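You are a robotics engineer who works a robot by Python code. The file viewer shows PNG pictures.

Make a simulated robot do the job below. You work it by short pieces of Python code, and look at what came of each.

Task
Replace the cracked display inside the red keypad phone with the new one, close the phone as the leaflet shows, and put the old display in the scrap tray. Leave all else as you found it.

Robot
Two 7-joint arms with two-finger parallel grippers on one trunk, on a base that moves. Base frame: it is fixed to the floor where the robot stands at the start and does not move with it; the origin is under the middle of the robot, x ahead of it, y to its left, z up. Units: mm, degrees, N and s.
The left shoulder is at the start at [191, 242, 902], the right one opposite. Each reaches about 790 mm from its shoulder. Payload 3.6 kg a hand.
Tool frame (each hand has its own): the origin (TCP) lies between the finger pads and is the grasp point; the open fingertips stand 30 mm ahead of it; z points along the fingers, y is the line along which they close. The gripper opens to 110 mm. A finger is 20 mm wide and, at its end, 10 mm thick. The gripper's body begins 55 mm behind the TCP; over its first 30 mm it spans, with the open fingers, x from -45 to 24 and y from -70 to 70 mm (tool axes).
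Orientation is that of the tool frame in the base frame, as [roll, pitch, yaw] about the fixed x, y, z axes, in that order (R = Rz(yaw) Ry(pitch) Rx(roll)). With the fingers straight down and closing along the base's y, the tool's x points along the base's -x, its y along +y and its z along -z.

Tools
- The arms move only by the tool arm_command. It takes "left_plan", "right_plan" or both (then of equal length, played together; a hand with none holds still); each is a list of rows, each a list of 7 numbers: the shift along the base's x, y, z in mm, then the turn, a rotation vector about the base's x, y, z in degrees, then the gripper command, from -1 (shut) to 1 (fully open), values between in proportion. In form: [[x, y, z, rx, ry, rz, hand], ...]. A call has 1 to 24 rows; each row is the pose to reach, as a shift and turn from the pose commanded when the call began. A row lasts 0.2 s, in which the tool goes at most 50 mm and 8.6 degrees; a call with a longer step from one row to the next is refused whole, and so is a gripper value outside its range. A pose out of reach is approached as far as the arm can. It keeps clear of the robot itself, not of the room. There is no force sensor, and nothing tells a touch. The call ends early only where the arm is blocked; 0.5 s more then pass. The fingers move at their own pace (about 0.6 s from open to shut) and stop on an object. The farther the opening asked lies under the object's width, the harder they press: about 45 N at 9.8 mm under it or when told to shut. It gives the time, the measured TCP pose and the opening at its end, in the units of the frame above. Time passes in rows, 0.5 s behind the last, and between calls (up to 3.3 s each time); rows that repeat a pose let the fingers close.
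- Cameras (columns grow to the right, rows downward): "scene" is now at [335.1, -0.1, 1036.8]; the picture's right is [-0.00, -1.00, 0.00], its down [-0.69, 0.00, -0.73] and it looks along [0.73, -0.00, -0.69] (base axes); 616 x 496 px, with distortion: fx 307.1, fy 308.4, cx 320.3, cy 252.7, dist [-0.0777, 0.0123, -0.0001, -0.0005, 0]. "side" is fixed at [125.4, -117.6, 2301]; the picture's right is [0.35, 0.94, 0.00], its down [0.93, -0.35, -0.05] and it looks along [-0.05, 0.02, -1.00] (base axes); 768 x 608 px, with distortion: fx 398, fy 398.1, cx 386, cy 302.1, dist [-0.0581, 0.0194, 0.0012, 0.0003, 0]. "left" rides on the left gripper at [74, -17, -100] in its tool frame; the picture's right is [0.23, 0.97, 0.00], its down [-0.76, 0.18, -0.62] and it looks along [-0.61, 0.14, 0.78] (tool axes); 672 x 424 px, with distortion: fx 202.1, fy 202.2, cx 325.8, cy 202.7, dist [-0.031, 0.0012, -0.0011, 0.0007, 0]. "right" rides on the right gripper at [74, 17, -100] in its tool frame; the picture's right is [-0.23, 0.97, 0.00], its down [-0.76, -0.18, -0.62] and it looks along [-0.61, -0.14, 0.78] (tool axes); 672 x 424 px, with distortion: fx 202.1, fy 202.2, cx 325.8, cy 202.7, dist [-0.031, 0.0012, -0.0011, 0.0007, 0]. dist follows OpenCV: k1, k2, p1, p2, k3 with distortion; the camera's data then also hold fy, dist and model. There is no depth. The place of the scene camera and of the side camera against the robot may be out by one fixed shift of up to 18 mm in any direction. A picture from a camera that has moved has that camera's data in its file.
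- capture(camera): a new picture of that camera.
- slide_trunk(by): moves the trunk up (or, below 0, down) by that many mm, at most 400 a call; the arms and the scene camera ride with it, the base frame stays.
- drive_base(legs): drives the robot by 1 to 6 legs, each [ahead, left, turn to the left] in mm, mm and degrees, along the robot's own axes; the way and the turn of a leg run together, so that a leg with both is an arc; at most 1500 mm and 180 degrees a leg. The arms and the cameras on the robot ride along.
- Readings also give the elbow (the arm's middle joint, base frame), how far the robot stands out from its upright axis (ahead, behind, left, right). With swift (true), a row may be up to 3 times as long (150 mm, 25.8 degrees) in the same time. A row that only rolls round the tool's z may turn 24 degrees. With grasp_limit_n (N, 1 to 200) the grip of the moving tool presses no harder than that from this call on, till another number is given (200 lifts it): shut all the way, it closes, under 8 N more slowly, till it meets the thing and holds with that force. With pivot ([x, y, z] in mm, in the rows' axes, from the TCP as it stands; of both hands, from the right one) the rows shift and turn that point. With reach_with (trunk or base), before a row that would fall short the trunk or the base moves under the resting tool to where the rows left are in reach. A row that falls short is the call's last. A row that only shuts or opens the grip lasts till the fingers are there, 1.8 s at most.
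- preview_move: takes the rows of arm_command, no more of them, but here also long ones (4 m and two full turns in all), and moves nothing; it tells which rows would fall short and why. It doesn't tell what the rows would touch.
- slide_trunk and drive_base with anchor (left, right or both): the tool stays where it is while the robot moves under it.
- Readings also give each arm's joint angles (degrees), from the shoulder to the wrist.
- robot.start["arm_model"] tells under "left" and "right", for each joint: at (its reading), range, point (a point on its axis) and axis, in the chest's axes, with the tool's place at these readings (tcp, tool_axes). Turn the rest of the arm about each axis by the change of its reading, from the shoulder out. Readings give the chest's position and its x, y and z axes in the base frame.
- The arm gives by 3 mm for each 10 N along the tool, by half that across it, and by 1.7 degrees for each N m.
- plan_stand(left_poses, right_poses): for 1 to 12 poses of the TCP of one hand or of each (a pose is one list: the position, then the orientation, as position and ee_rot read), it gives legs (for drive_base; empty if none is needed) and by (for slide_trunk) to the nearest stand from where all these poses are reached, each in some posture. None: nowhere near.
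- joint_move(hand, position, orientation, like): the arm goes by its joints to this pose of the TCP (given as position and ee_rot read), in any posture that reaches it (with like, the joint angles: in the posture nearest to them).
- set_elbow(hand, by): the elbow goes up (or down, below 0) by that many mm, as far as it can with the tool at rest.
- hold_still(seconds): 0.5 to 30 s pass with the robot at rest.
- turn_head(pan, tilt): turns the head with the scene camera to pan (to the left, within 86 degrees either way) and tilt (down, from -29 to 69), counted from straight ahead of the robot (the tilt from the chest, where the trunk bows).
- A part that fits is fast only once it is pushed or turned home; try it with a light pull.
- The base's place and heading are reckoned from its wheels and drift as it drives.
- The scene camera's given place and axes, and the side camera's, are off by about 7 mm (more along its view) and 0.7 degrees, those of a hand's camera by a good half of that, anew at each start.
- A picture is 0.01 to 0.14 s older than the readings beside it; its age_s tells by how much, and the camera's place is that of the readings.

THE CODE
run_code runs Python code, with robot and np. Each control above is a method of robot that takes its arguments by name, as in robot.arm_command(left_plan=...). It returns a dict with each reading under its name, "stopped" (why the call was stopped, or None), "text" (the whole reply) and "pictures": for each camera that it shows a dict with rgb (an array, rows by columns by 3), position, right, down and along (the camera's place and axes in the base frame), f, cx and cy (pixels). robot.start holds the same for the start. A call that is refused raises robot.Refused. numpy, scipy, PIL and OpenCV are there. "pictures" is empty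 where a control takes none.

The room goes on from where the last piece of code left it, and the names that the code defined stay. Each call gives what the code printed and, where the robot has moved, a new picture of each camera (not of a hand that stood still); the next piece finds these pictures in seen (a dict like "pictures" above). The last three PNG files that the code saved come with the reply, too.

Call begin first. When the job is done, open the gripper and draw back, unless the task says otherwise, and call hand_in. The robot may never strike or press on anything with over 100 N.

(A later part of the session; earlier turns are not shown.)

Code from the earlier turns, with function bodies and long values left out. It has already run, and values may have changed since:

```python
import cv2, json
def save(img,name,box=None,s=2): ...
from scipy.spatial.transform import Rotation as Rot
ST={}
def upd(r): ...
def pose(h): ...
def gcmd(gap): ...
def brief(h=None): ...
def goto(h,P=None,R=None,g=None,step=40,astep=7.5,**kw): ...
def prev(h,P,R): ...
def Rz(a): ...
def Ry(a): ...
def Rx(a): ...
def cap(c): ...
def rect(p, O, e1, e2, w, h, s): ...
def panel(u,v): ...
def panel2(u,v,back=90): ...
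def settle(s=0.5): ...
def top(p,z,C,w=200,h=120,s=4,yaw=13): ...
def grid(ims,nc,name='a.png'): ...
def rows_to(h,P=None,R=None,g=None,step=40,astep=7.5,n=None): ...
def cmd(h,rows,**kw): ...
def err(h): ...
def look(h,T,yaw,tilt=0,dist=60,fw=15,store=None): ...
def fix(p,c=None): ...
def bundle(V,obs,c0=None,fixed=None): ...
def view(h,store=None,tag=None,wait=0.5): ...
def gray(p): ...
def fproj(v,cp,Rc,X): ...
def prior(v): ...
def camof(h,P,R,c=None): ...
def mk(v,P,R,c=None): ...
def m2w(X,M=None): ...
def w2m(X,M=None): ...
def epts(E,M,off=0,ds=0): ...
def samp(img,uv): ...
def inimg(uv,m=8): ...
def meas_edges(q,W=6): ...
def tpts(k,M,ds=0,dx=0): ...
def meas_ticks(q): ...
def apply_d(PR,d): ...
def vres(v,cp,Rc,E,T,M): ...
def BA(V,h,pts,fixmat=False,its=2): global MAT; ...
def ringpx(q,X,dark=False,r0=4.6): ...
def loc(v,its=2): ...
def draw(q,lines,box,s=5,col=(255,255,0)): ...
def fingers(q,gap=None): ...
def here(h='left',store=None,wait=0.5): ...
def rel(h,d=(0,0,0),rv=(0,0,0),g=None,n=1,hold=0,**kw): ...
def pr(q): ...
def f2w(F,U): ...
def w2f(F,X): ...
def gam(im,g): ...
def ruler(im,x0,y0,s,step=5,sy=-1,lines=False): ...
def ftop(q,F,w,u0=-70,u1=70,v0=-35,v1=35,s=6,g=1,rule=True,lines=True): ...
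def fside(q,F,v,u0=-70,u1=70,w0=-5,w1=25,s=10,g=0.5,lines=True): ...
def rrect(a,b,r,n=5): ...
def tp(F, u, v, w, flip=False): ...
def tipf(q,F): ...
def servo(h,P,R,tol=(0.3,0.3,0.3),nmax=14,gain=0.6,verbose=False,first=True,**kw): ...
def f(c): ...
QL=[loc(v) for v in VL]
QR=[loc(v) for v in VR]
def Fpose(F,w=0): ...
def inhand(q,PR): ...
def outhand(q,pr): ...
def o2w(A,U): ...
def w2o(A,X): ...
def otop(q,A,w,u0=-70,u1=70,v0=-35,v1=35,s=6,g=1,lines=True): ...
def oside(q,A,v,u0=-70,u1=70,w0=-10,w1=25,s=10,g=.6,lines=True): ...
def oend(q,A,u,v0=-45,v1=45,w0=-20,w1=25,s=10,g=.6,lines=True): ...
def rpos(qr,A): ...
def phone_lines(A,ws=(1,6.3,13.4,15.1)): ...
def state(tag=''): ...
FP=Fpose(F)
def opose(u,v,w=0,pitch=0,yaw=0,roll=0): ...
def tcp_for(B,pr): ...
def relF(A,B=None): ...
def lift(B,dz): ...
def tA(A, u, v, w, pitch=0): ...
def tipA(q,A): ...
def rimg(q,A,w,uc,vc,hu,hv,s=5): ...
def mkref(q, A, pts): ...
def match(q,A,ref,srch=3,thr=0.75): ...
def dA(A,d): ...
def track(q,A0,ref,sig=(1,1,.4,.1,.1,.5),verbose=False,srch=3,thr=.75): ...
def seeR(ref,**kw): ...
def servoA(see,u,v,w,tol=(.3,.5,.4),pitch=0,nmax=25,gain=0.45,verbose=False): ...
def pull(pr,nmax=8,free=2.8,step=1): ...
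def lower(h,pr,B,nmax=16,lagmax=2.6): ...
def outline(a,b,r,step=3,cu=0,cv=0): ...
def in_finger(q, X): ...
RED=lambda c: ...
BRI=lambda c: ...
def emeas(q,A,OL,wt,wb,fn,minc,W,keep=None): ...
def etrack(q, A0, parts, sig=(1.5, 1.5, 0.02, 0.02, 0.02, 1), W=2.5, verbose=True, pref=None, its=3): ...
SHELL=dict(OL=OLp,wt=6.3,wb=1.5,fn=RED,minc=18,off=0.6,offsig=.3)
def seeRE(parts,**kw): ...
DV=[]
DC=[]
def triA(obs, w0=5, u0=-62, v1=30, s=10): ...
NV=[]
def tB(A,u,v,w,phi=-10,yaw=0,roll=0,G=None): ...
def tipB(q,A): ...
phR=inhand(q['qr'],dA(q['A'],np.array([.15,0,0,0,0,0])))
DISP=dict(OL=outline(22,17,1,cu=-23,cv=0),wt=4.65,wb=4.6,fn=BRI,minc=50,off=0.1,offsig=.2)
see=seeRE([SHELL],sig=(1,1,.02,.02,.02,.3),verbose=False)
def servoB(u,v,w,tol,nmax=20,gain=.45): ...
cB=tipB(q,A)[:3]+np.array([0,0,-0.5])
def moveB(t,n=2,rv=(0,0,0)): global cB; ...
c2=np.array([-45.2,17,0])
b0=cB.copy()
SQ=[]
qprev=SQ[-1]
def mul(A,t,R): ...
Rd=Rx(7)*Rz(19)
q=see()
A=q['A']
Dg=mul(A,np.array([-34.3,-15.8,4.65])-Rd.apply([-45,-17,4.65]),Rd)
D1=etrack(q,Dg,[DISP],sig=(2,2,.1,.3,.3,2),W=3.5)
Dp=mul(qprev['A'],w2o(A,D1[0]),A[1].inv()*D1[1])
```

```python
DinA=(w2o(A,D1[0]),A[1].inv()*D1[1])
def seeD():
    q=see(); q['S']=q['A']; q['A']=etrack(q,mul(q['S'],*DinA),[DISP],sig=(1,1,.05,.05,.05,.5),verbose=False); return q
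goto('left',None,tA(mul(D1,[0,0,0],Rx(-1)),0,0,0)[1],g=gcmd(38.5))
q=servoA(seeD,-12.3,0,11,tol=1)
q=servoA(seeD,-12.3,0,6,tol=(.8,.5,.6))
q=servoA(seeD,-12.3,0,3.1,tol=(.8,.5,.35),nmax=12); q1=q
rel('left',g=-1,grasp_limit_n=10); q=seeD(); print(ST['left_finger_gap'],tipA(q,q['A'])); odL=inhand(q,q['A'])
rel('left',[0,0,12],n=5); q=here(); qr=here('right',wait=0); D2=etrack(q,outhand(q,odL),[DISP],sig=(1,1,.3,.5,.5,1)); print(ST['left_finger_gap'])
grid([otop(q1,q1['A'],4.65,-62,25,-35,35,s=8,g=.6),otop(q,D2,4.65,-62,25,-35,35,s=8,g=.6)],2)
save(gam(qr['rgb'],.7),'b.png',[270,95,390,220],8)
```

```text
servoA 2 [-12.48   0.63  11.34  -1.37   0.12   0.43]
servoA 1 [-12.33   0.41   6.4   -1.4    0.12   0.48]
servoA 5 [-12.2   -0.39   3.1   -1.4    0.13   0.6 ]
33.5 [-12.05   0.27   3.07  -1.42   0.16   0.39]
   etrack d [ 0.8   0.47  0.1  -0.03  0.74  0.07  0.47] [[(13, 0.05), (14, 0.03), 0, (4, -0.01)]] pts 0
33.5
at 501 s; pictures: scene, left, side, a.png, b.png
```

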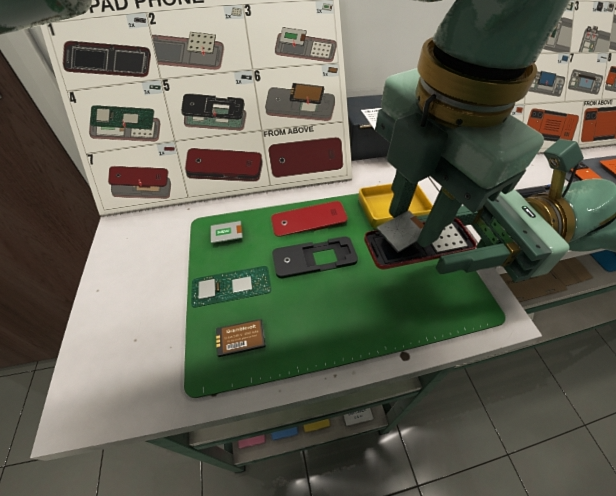

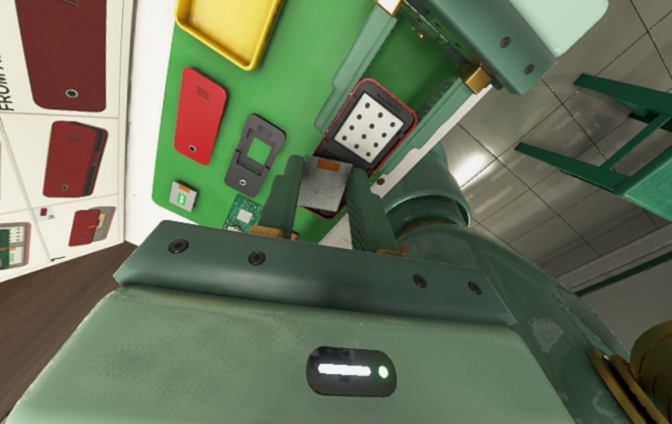

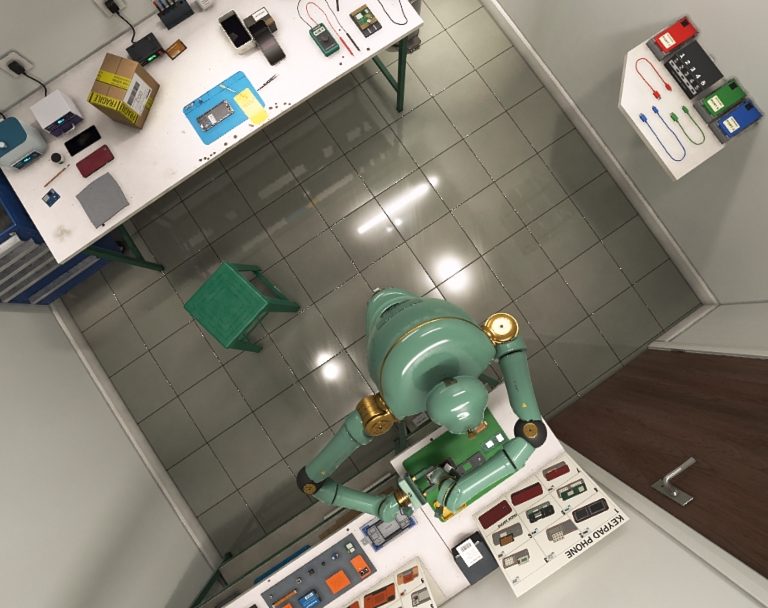

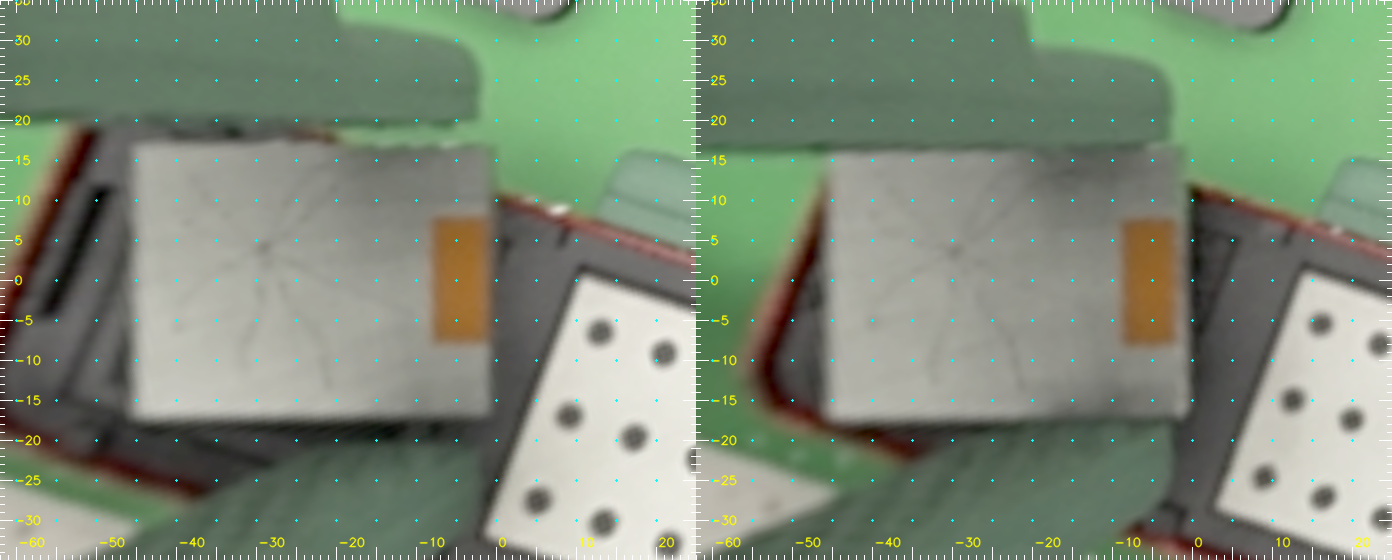

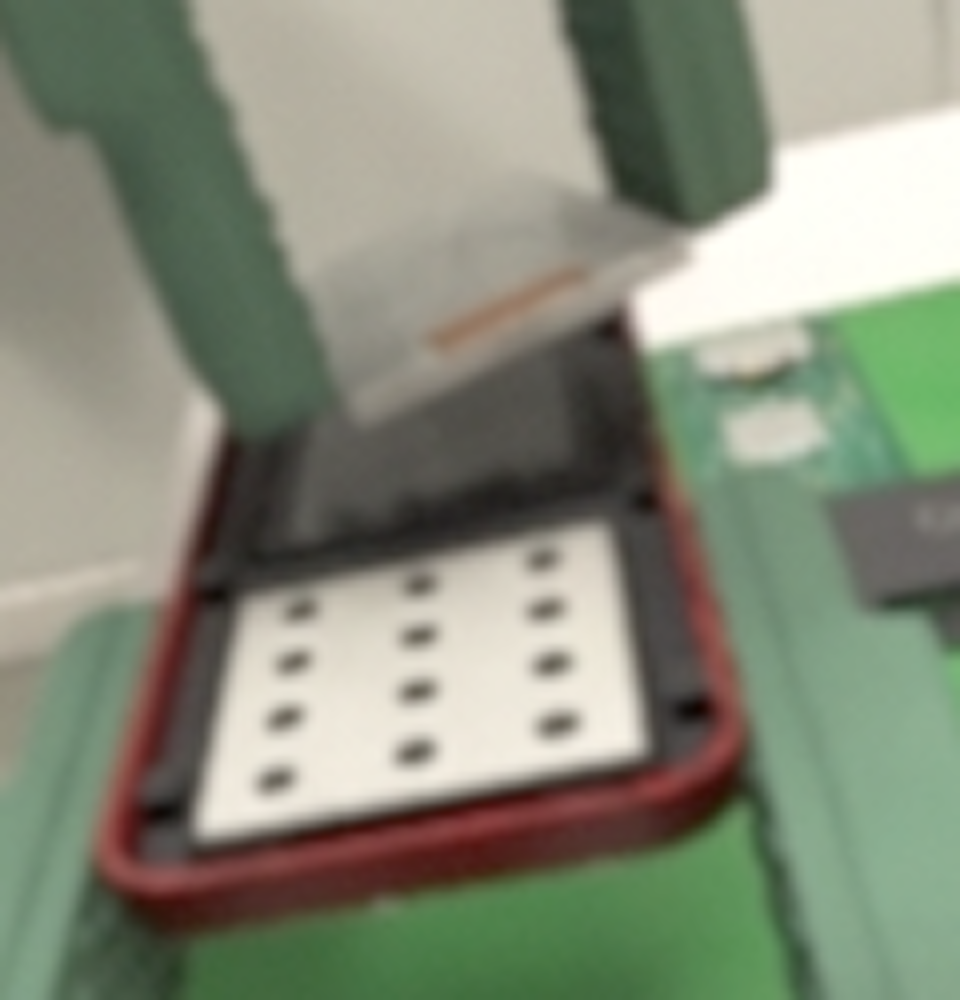

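```python
rel('left',[0,0,35],n=4)
grid([otop(x,FP,22,70,210,95,215,s=4,g=1) for x in (QR[4],QR[10],QL[5],QR[11])],2)
for pitch in (0,-10,-15,-20):
    Bt=mul(opose(130,150,8,0,40),[0,0,0],Ry(pitch)); Bt=mul(Bt,[23,0,0],Rot.identity())
    print(pitch); prev('left',*tcp_for(Bt,odL))
```

```text
0
left hand would fall short: row 2, 3 (row 2: joint 2 at its end (1 is at the shoulder); short by 70.0 mm and 8.0 degrees; no clear posture reaches the last pose from here; it does with the base 0.0 mm ahead and -200.0 to the left; with reach_with the robot looks for a place from which the rows are in reach)
-10
left hand would fall short: row 2, 3 (row 2: joint 2 at its end (1 is at the shoulder); short by 31.0 mm and 3.0 degrees; no clear posture reaches the last pose from here; it does with the base 71.0 mm ahead and -71.0 to the left; it does with the tool turned by [-18.0, -24.0, 1.0] degrees about the base axes; with reach_with the robot looks for a place from which the rows are in reach)
-15
left hand would fall short: row 2, 3 (row 2: joint 2 at its end (1 is at the shoulder); short by 3.0 mm and 0.0 degrees; no clear posture reaches the last pose from here; it does with the base 100.0 mm ahead and 0.0 to the left; it does with the tool turned by [4.0, -29.0, 6.0] degrees about the base axes; with reach_with the robot looks for a place from which the rows are in reach)
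-20
left hand would fall short: row 3 (row 3: joint 2 at its end (1 is at the shoulder); short by 33.0 mm and 4.0 degrees; the last pose is in reach with the trunk moved by -50.0 mm; with reach_with the robot looks for a place from which the rows are in reach)
at 502 s; pictures: scene, left, side, a.png
```

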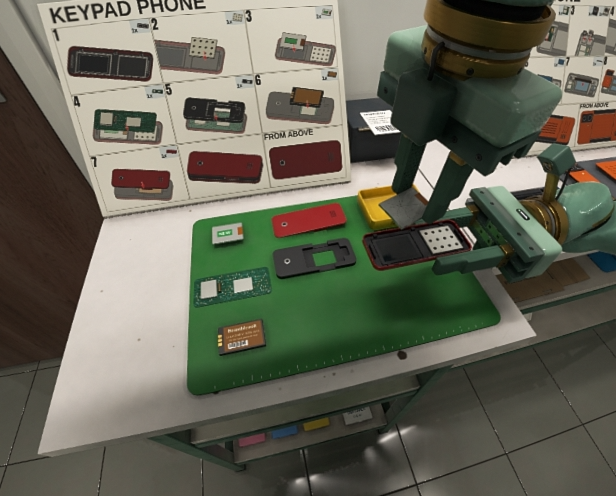

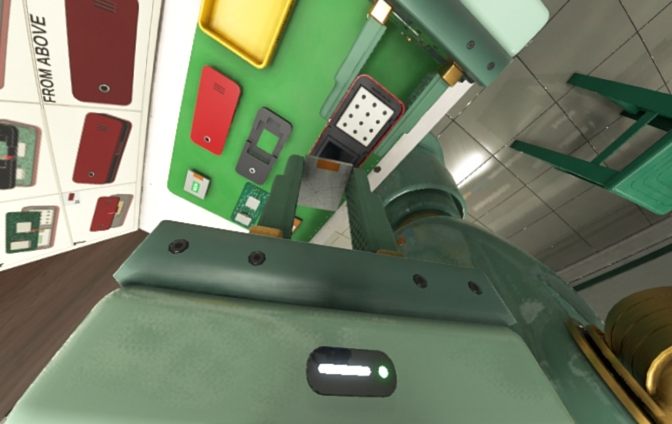

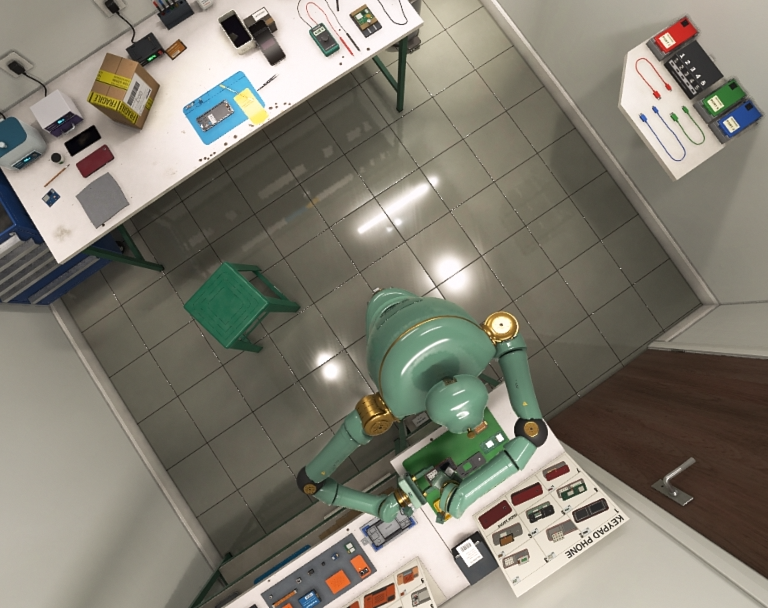

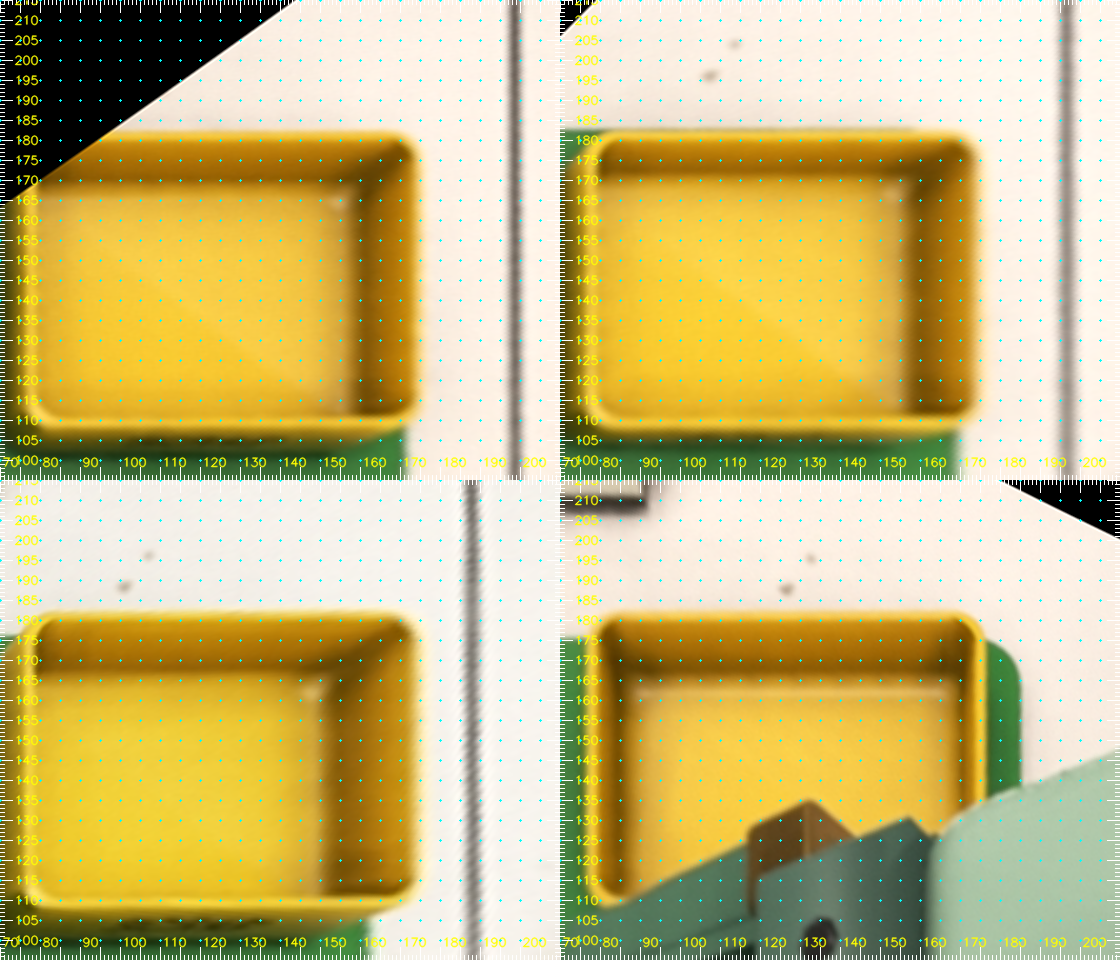

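```python
Bo=opose(-75+23,-48,-1.9)
prev('left',*tcp_for(lift(Bo,20),odL))
goto('left',*tcp_for(lift(opose(-52,-20,0),150),odL),step=20)
goto('left',*tcp_for(lift(Bo,20),odL),step=20)
q=servo('left',*tcp_for(lift(Bo,6),odL),tol=1.0)
q=lower('left',odL,Bo); Bo=outhand(q,odL); qb1=q
rel('left',g=gcmd(44)); rel('left',[0,0,35],n=3); q=here(); print(relF(Bo))
Bo=etrack(q,(Bo[0],FP[1]),[DISP],sig=(2,2,.3,.02,.02,2)); print(relF(Bo))
grid([otop(q,Bo,4.65,-62,25,-35,35,s=8,g=.6)],1)
```

```text
every row is in reach
servo 0 left over [-0.   -0.95  0.09] [ 0.   -0.13 -0.2 ] (40, 10) cmd-true [-0.52 -0.23 -0.61]
   [ 0.2   1.18  1.7  -0.17  0.09  0.2 ] lag -0.29
   [ 0.07  0.16  1.53 -0.13  0.06  0.2 ] lag 0.53
   [ 0.9  -0.57  0.13 -0.03 -0.01  0.22] lag 0.12
   [ 0.94 -0.54  0.16 -0.03 -0.02  0.21] lag 1.15
[-51.06 -48.54  -1.74  -0.03  -0.02   0.21]
   etrack d [-0.53  0.22 -0.05 -0.   -0.    0.66  0.01] [[(16, -0.05), (16, -0.05), (14, 0.05), (14, 0.05)]] pts 0
[-51.6  -48.32  -1.79  -0.    -0.     0.66]
at 513 s; pictures: scene, left, side, a.png
```

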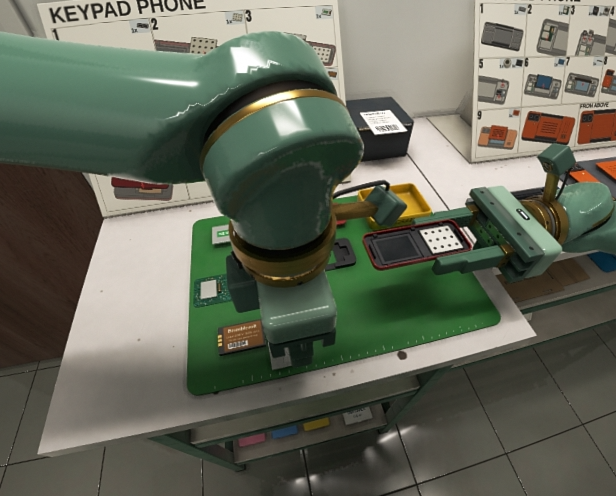

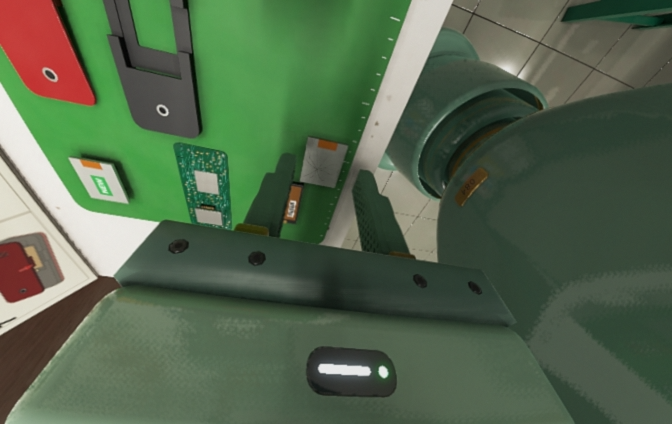

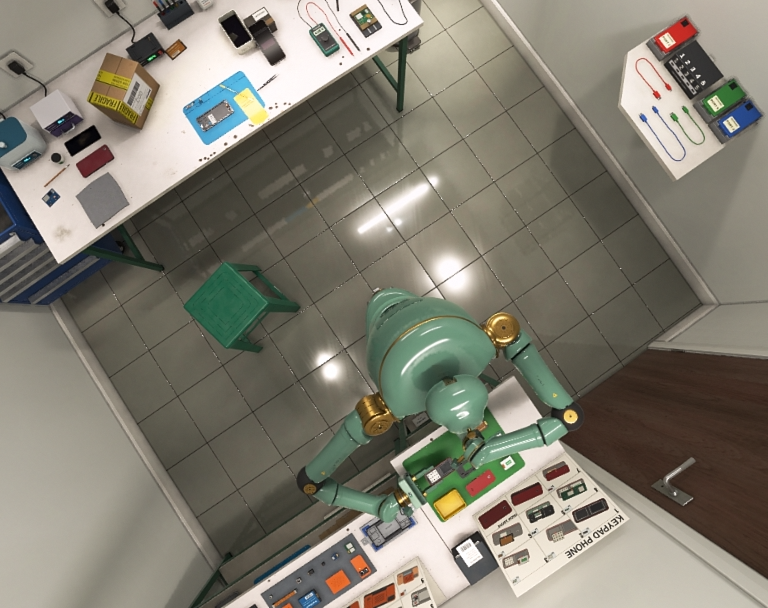

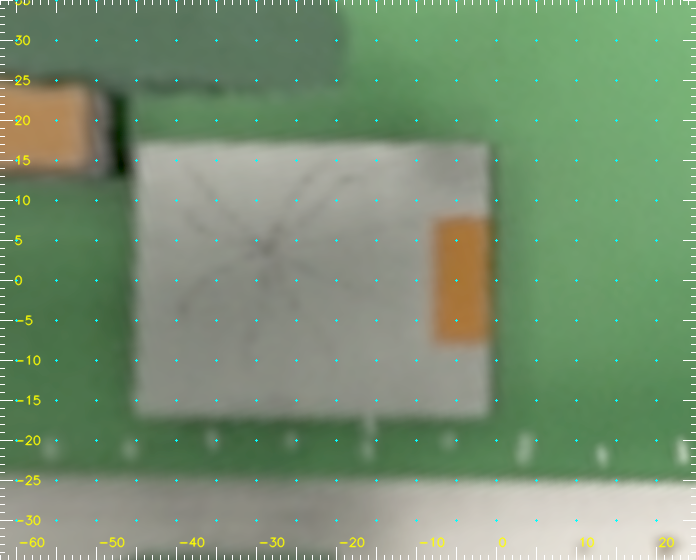

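```python
rel('left',[0,0,115],n=3)
qr=here('right'); A=outhand(qr,phR)
goto('left',*tA(A,-90,0,25),g=1.0)
EC=[]
for u,v,w in [(-85,-17,-45),(-23,0,20)]:
    if w>0: goto('left',*tA(A,-90,0,25),step=20)
    goto('left',*tA(A,u,v,w),step=20); q=seeRE([SHELL],verbose=True)(); EC.append(q); print(tipA(q,q['A']),q['n'],relF(q['A']),w2o(q['A'],q['position']))
grid([otop(q,q['A'],2.2,-62,20,-30,30,s=10,g=.5,lines=False) for q in EC],2,'b.png')
NDI=dict(DISP); NDI['minc']=40
for w in (10,10.5,11,11.5):
    Ns=[etrack(x,opose(-134+23,145,w-4.65),[NDI],sig=(2,2,.01,.01,.01,1),verbose=False,W=3.5) for x in NV[:2]]; print(w,relF(Ns[0]),relF(Ns[1]))
grid([otop(x,FP,10.7,-170,-100,120,170,s=8,g=.7) for x in NV],3,'a.png')
```

```text
etrack d [-0.4   0.06 -0.   -0.    0.   -0.07  0.14] [[0, (16, -0.0), (14, -0.02), (18, -0.01)]] pts 0
[-84.87 -17.14 -44.58  -0.21   0.12   0.41] (73, 17) [78.95 -0.43 89.6  -0.13 -0.08  0.22] [-11.18   0.78  83.97]
   etrack d [-0.31  0.38 -0.   -0.   -0.   -0.02  0.48] [[(16, -0.1), (16, -0.12), (32, 0.04), (32, 0.05)]] pts 0
[-22.04  -1.78  19.8   -0.27   0.12   0.4 ] (70, 10) [79.   -0.25 89.6  -0.11 -0.09  0.2 ] [ 51.66  16.24 148.34]
10 [-110.67  145.09    5.35   -0.     -0.      0.01] [-110.51  144.93    5.35    0.     -0.     -0.07]
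10.5 [-110.58  145.16    5.85   -0.     -0.      0.01] [-110.35  144.82    5.85    0.     -0.     -0.07]
11 [-110.49  145.23    6.35   -0.     -0.      0.01] [-110.2   144.7     6.35    0.     -0.     -0.07]
11.5 [-110.4   145.3     6.85   -0.     -0.      0.01] [-110.05  144.59    6.85    0.     -0.     -0.06]
at 520 s; pictures: scene, left, side, b.png, a.png
```

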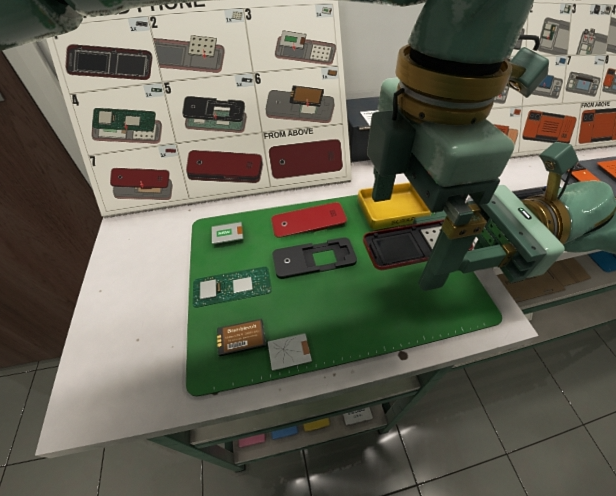

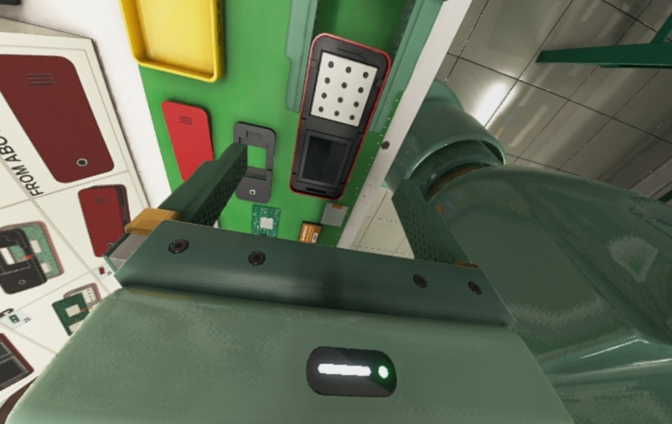

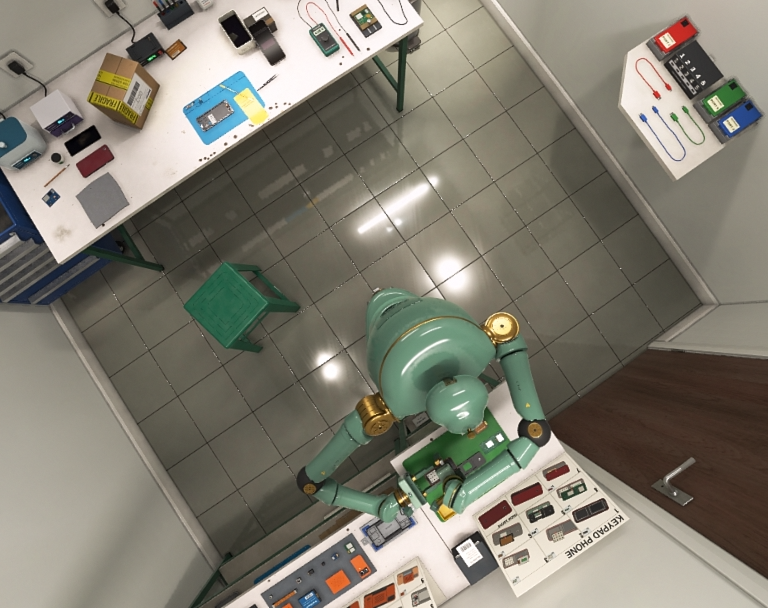

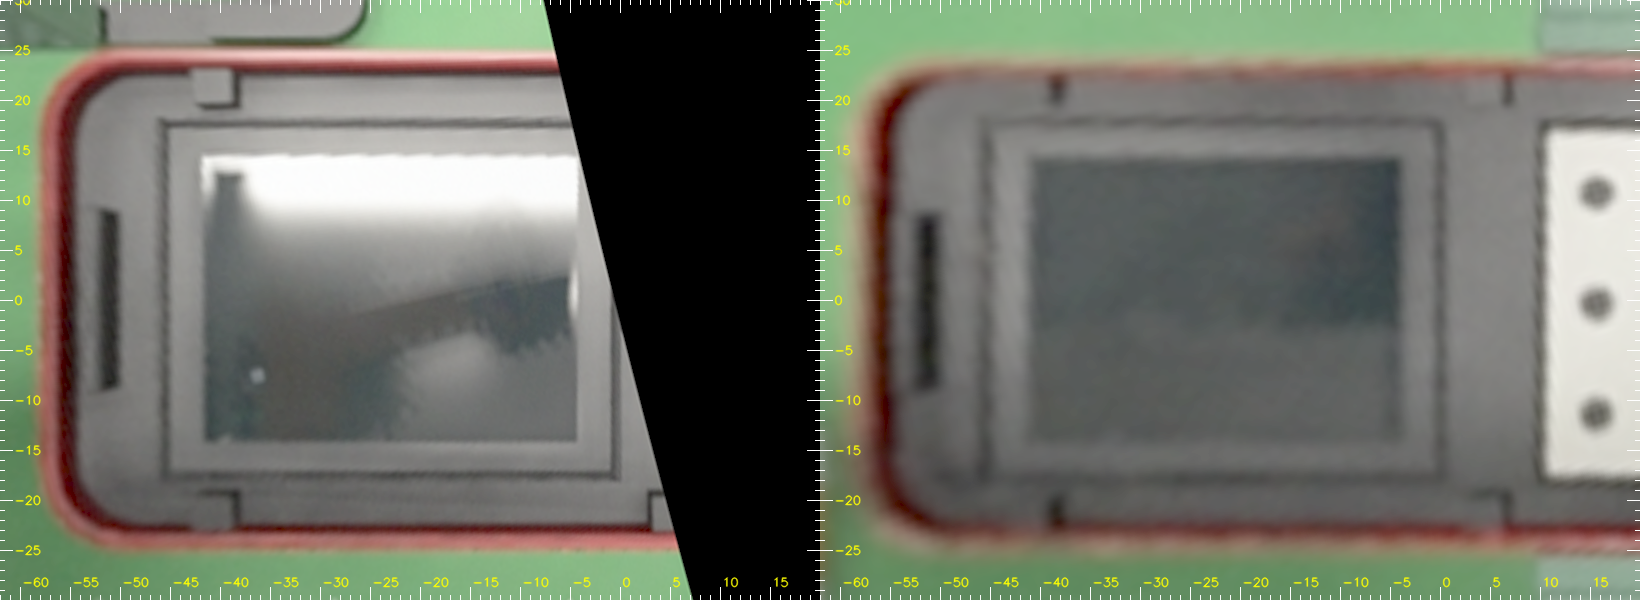

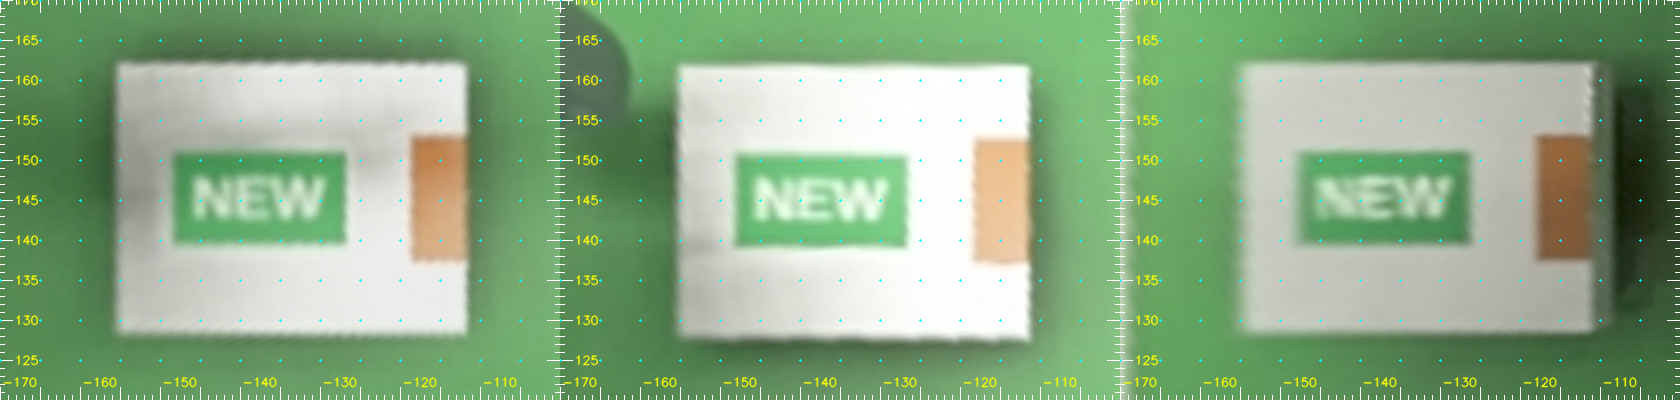

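```python
phR=inhand(EC[1]['qr'],dA(EC[1]['A'],np.array([-.05,-.15,0,0,0,0])))
Bn=opose(-110.5,145.05,10.3-4.65)
goto('left',*tA(A,-60,40,70)); goto('left',*tA(Bn,-23,0,130),g=gcmd(44)); goto('left',*tA(mul(Bn,[0,0,0],Rz(-0.25)),-23,0,22))
def seeM(B,parts,**kw):
    def g():
        q=here(); q['A']=etrack(q,B,parts,**kw) if parts else B; return q
    return g
seeN=seeM(Bn,[NDI],sig=(1,1,.02,.02,.02,.3),verbose=False)
q=servoA(seeN,-23,0,10,tol=1); print(relF(q['A']))
refNew=mkref(NV[0],Bn,[(-37,3,4.65,5),(-37,-3,4.65,5),(-19,3,4.65,5),(-19,-3,4.65,5),(-28,0,4.65,7),(-7.5,6,4.65,4),(-7.5,-6,4.65,4)])
q=servoA(seeN,-23,0,3.3,tol=(.7,.35,.25),nmax=30); q1=q
rel('left',g=-1,grasp_limit_n=8); q=here(); q['A']=track(q,q1['A'],refNew,sig=(1,1,.05,.05,.05,.5),verbose=True); print(ST['left_finger_gap'],tipA(q,q['A'])); ndL=inhand(q,q['A']); q2=q
rel('left',[0,0,15],n=5); q=here(); D2=track(q,outhand(q,ndL),refNew,sig=(1,1,.3,.3,.3,.5),verbose=True); print(ST['left_finger_gap'])
grid([otop(q2,q2['A'],4.65,-62,25,-35,35,s=8,g=.6),otop(q,D2,4.65,-62,25,-35,35,s=8,g=.6)],2)
```

```text
servoA 2 [-23.61   0.39   9.32  -0.15   0.17  -0.01]
[-110.37  145.16    5.65    0.      0.     -0.02]
servoA 5 [-22.91  -0.13   3.34  -0.17   0.19  -0.05]
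   track d [ 0.   -0.57  0.    0.    0.01  0.07] n 7 / 7 res 0.17 ncc [0.93 0.81 0.97 0.96 0.89 0.95 0.95]
33.3 [-23.45   0.32   2.84  -0.26   0.2   -0.13]
   track d [0.08 0.04 0.07 0.01 0.21 0.03] n 7 / 7 res 0.15 ncc [0.93 0.81 0.96 0.96 0.88 0.95 0.95]
33.3
at 536 s; pictures: scene, left, side, a.png
```

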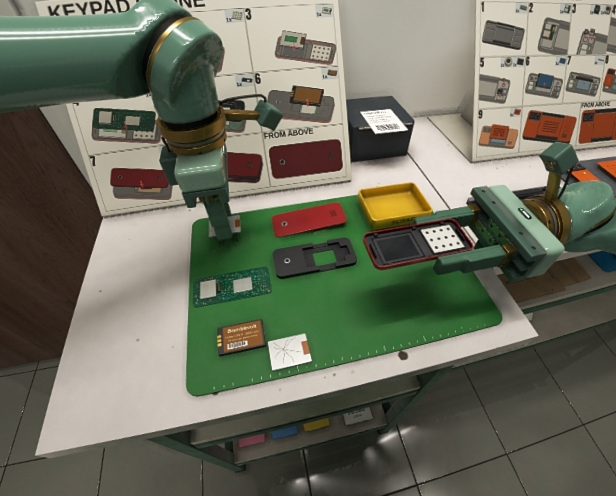

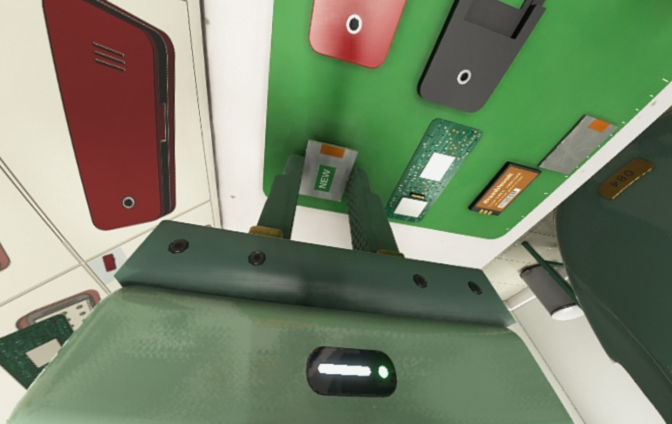

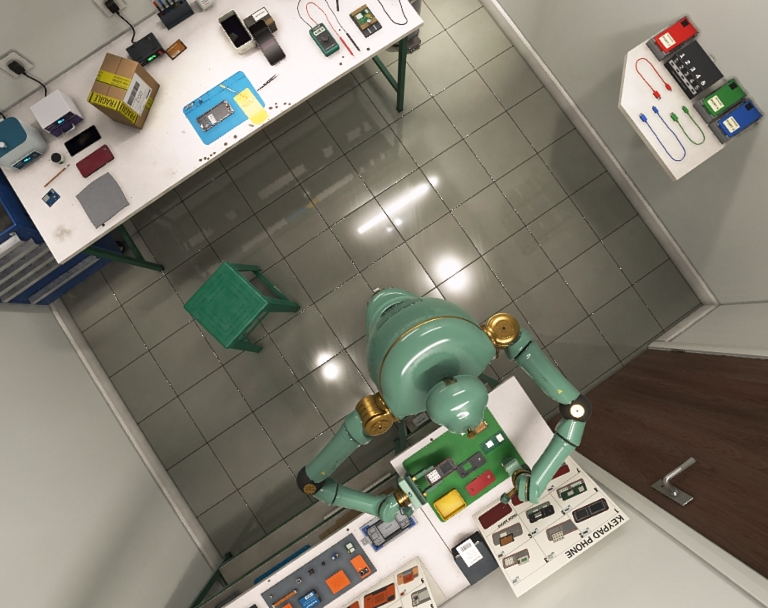

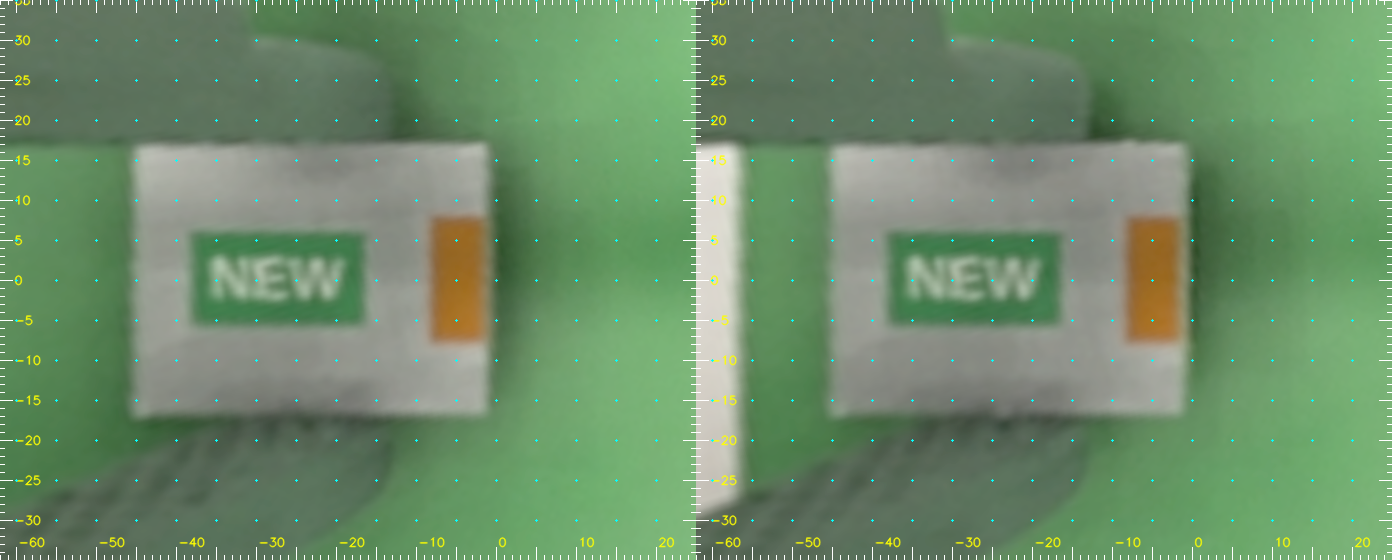

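```python
ndL=inhand(q,D2)
refK=mkref(EC[1],EC[1]['A'],[(u,v,3.8,4) for u in(15.6,24.3,33,41.7) for v in(-11,0,11)])
for x in [DV[1],DV[2],DV[3],DC[3],DC[4]]:
    S_=etrack(x,outhand(x['qr'],phR),[SHELL],pref=refK,sig=(1,1,.3,.05,.05,.4),verbose=False); D_=etrack(x,S_,[DISP],verbose=False); print(relF(D_,S_),relF(S_,x['A']))
print('in hand by outline',relF(etrack(q,D2,[NDI]),D2))
rel('left',[0,0,125],n=5)
qr=here('right'); A=outhand(qr,phR)
goto('left',*tcp_for(lift(A,50),ndL),step=25); goto('left',*tcp_for(lift(A,14),ndL),step=15)
def seeS():
    q=here(); qr=here('right',wait=0); q['qr']=qr; q['A0']=outhand(qr,phR)
    q['A']=etrack(q,q['A0'],[SHELL],pref=refK,sig=(1,1,.3,.05,.05,.4),verbose=False); return q
q=seeS(); D2=track(q,outhand(q,ndL),refNew,sig=(1,1,.3,.3,.3,.5),verbose=True); print(relF(D2,q['A']),tipA(q,q['A']),relF(q['A'],q['A0']))
grid([otop(q,q['A'],6.3,-62,62,-30,30,s=10,g=.6)],1); save(gam(q['qr']['rgb'],.7),'b.png',[270,95,390,220],8)
```

```text
[ 0.19  0.11 -0.   -0.   -0.   -0.03] [-0.13 -0.09  0.13 -0.01 -0.01  0.03]
[ 0.08 -0.09 -0.    0.   -0.   -0.18] [-0.21  0.1  -0.28 -0.   -0.02  0.13]
[ 0.22 -0.01 -0.   -0.   -0.    0.1 ] [ 0.07  0.01  0.15 -0.   -0.01 -0.  ]
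[ 0.17  0.12 -0.   -0.   -0.   -0.15] [ 0.08  0.1   0.25 -0.01 -0.01  0.1 ]
[ 0.1  -0.19 -0.   -0.   -0.    0.03] [-0.3   0.17 -0.38  0.   -0.02  0.16]
   etrack d [ 0.18  0.15  0.    0.    0.   -0.51  0.24] [[(16, 0.08), (14, 0.04), (3, -0.31), (3, -0.27)]] pts 0
in hand by outline [ 0.18  0.15  0.    0.    0.   -0.51]
   track d [ 0.04 -0.07  0.01  0.02  0.08  0.19] n 4 / 7 res 0.12 ncc [0.92 0.92 0.93 0.94]
[-0.01  0.14 14.52  0.11  0.05  0.12] [-23.59   0.53  17.17  -0.19  -0.04  -0.23] [-0.15 -0.18 -0.13 -0.   -0.   -0.04]
at 542 s; pictures: scene, left, side, a.png, b.png
```

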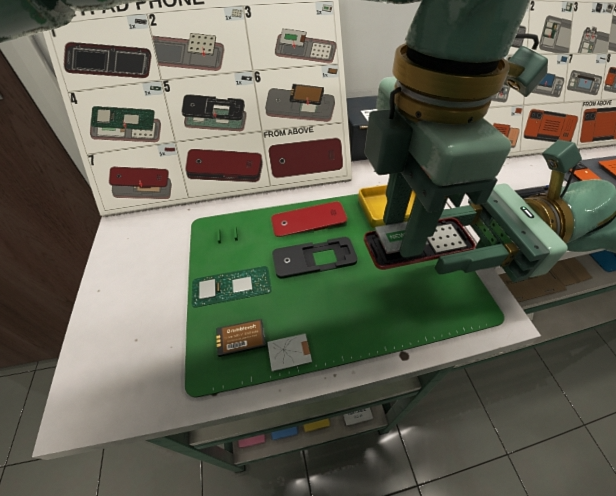

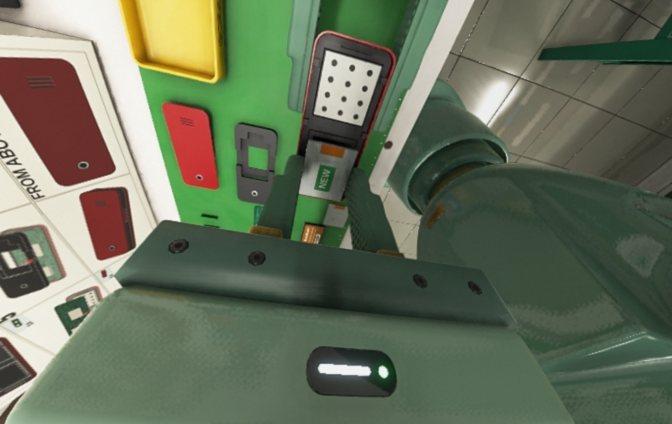

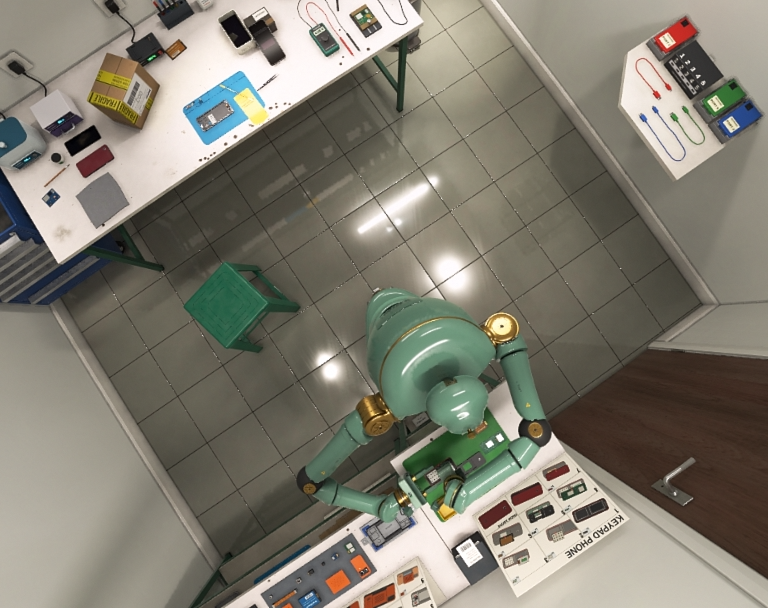

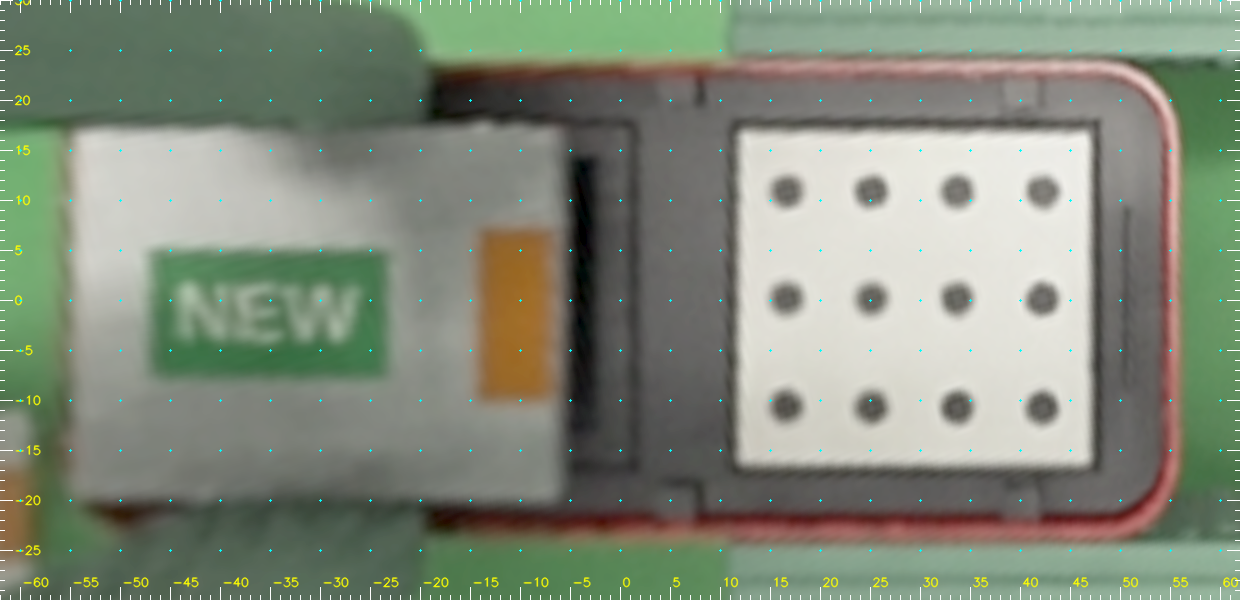

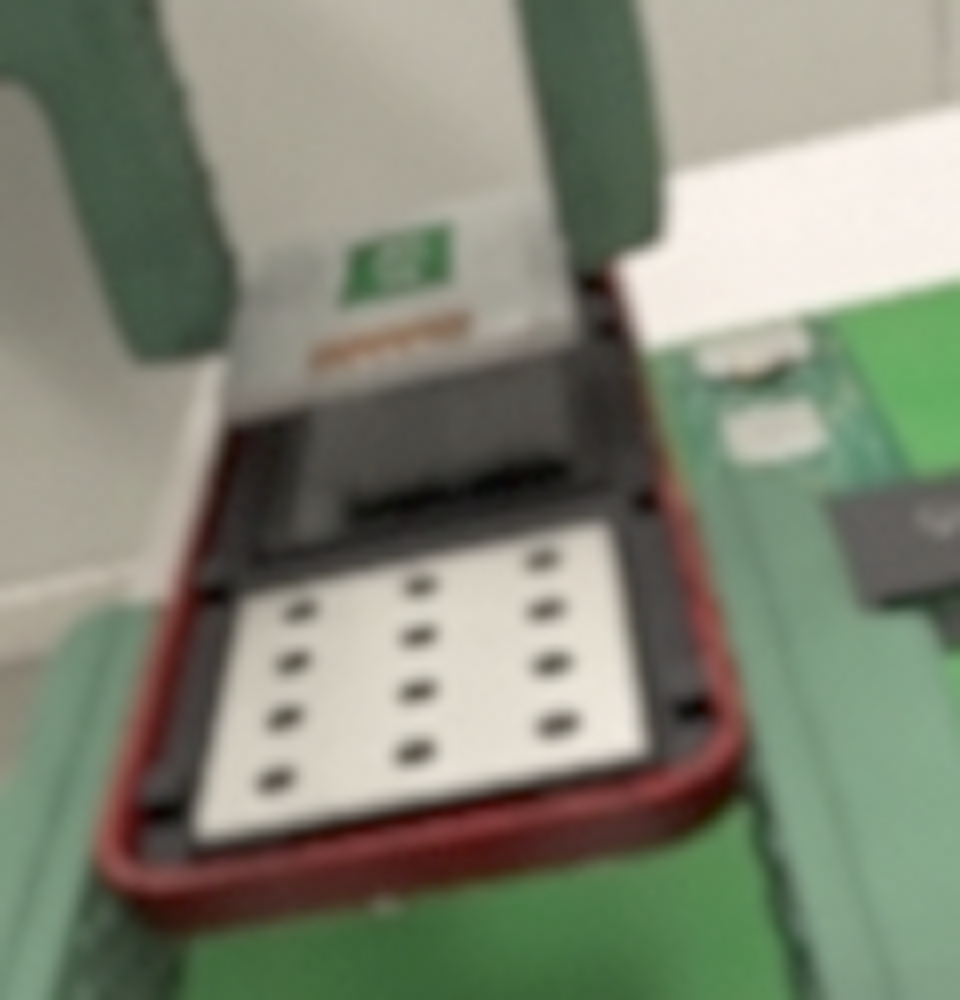

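```python
refNew=mkref(NV[0],Bn,[(-37,3,4.65,5),(-37,-3,4.65,5),(-19,3,4.65,5),(-19,-3,4.65,5),(-28,0,4.65,7),(-8.3,7.5,4.65,3),(-8.3,-7.5,4.65,3)])
D2=track(q,outhand(q,ndL),refNew,sig=(1,1,.02,.02,.02,.1),verbose=True); ndL=inhand(q,D2); print(ndL[0])
tgt=np.array([0.25,-0.05])
def partpos(q,pr,c): 
    B=outhand(q,pr); return np.r_[w2o(q['A'],o2w(B,c))-c,relF(B,q['A'])[3:]]
cD=np.array([-23,0,4.65])
def hover(see,pr,c,tgt,w,tol=(.2,.2,.5),nmax=25,gain=.4):
    tol=np.ones(3)*tol
    for i in range(nmax+1):
        q=see(); x=partpos(q,pr,c); e=np.r_[tgt,w]-x[:3]
        if (abs(e)<tol).all() or i==nmax: break
        assert abs(e).max()<25
        rel('left',q['A'][1].apply(e*np.where(abs(e)>1.6,0.9,gain)),n=int(np.ceil(abs(e).max()/4)))
    print('hover',i,x); return q
q=hover(seeS,ndL,cD,tgt,7,tol=.6)
log=[]
for k in range(30):
    x=partpos(q,ndL,cD); tw=tipA(q,q['A'])[2]; e=tgt-x[:2]
    if tw<6.9 and abs(e).max()<0.17: break
    dz=(6.7-tw)*(0.8 if tw>8 else 0.45)
    if tw<6.6 and abs(e).max()>0.17: dz=0.5
    rel('left',q['A'][1].apply([*(e*.4),dz])); q=seeS(); print(k,partpos(q,ndL,cD),round(tipA(q,q['A'])[2],2))
grid([otop(q,q['A'],4.65+partpos(q,ndL,cD)[2],-62,62,-30,30,s=10,g=.6)],1); save(gam(q['qr']['rgb'],.7),'b.png',[270,95,390,220],8)
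```

```text
track d [-0.   -0.1  -0.    0.    0.    0.01] n 4 / 7 res 0.14 ncc [0.92 0.92 0.93 0.95]
[23.54  0.32 32.69]
hover 1 [ 0.22  0.18  7.48  0.03 -0.01 -0.07]
0 [ 1.52 -0.03  4.83  0.1  -0.   -0.06] 7.51
1 [ 0.51 -0.14  4.14  0.1   0.01 -0.04] 6.82
2 [ 0.57 -0.92  4.84  0.08  0.02 -0.06] 7.52
3 [-0.18 -0.5   4.65  0.11  0.01 -0.08] 7.32
4 [-0.16 -0.54  4.63  0.12  0.01 -0.08] 7.31
5 [-0.15 -0.9   4.    0.08 -0.02 -0.08] 6.68
6 [ 0.09 -0.3   4.44  0.04 -0.   -0.06] 7.12
7 [ 0.36  0.27  3.81  0.06  0.01 -0.07] 6.49
8 [ 0.37 -0.11  4.15  0.1   0.   -0.06] 6.83
at 553 s; pictures: scene, left, side, a.png, b.png
```

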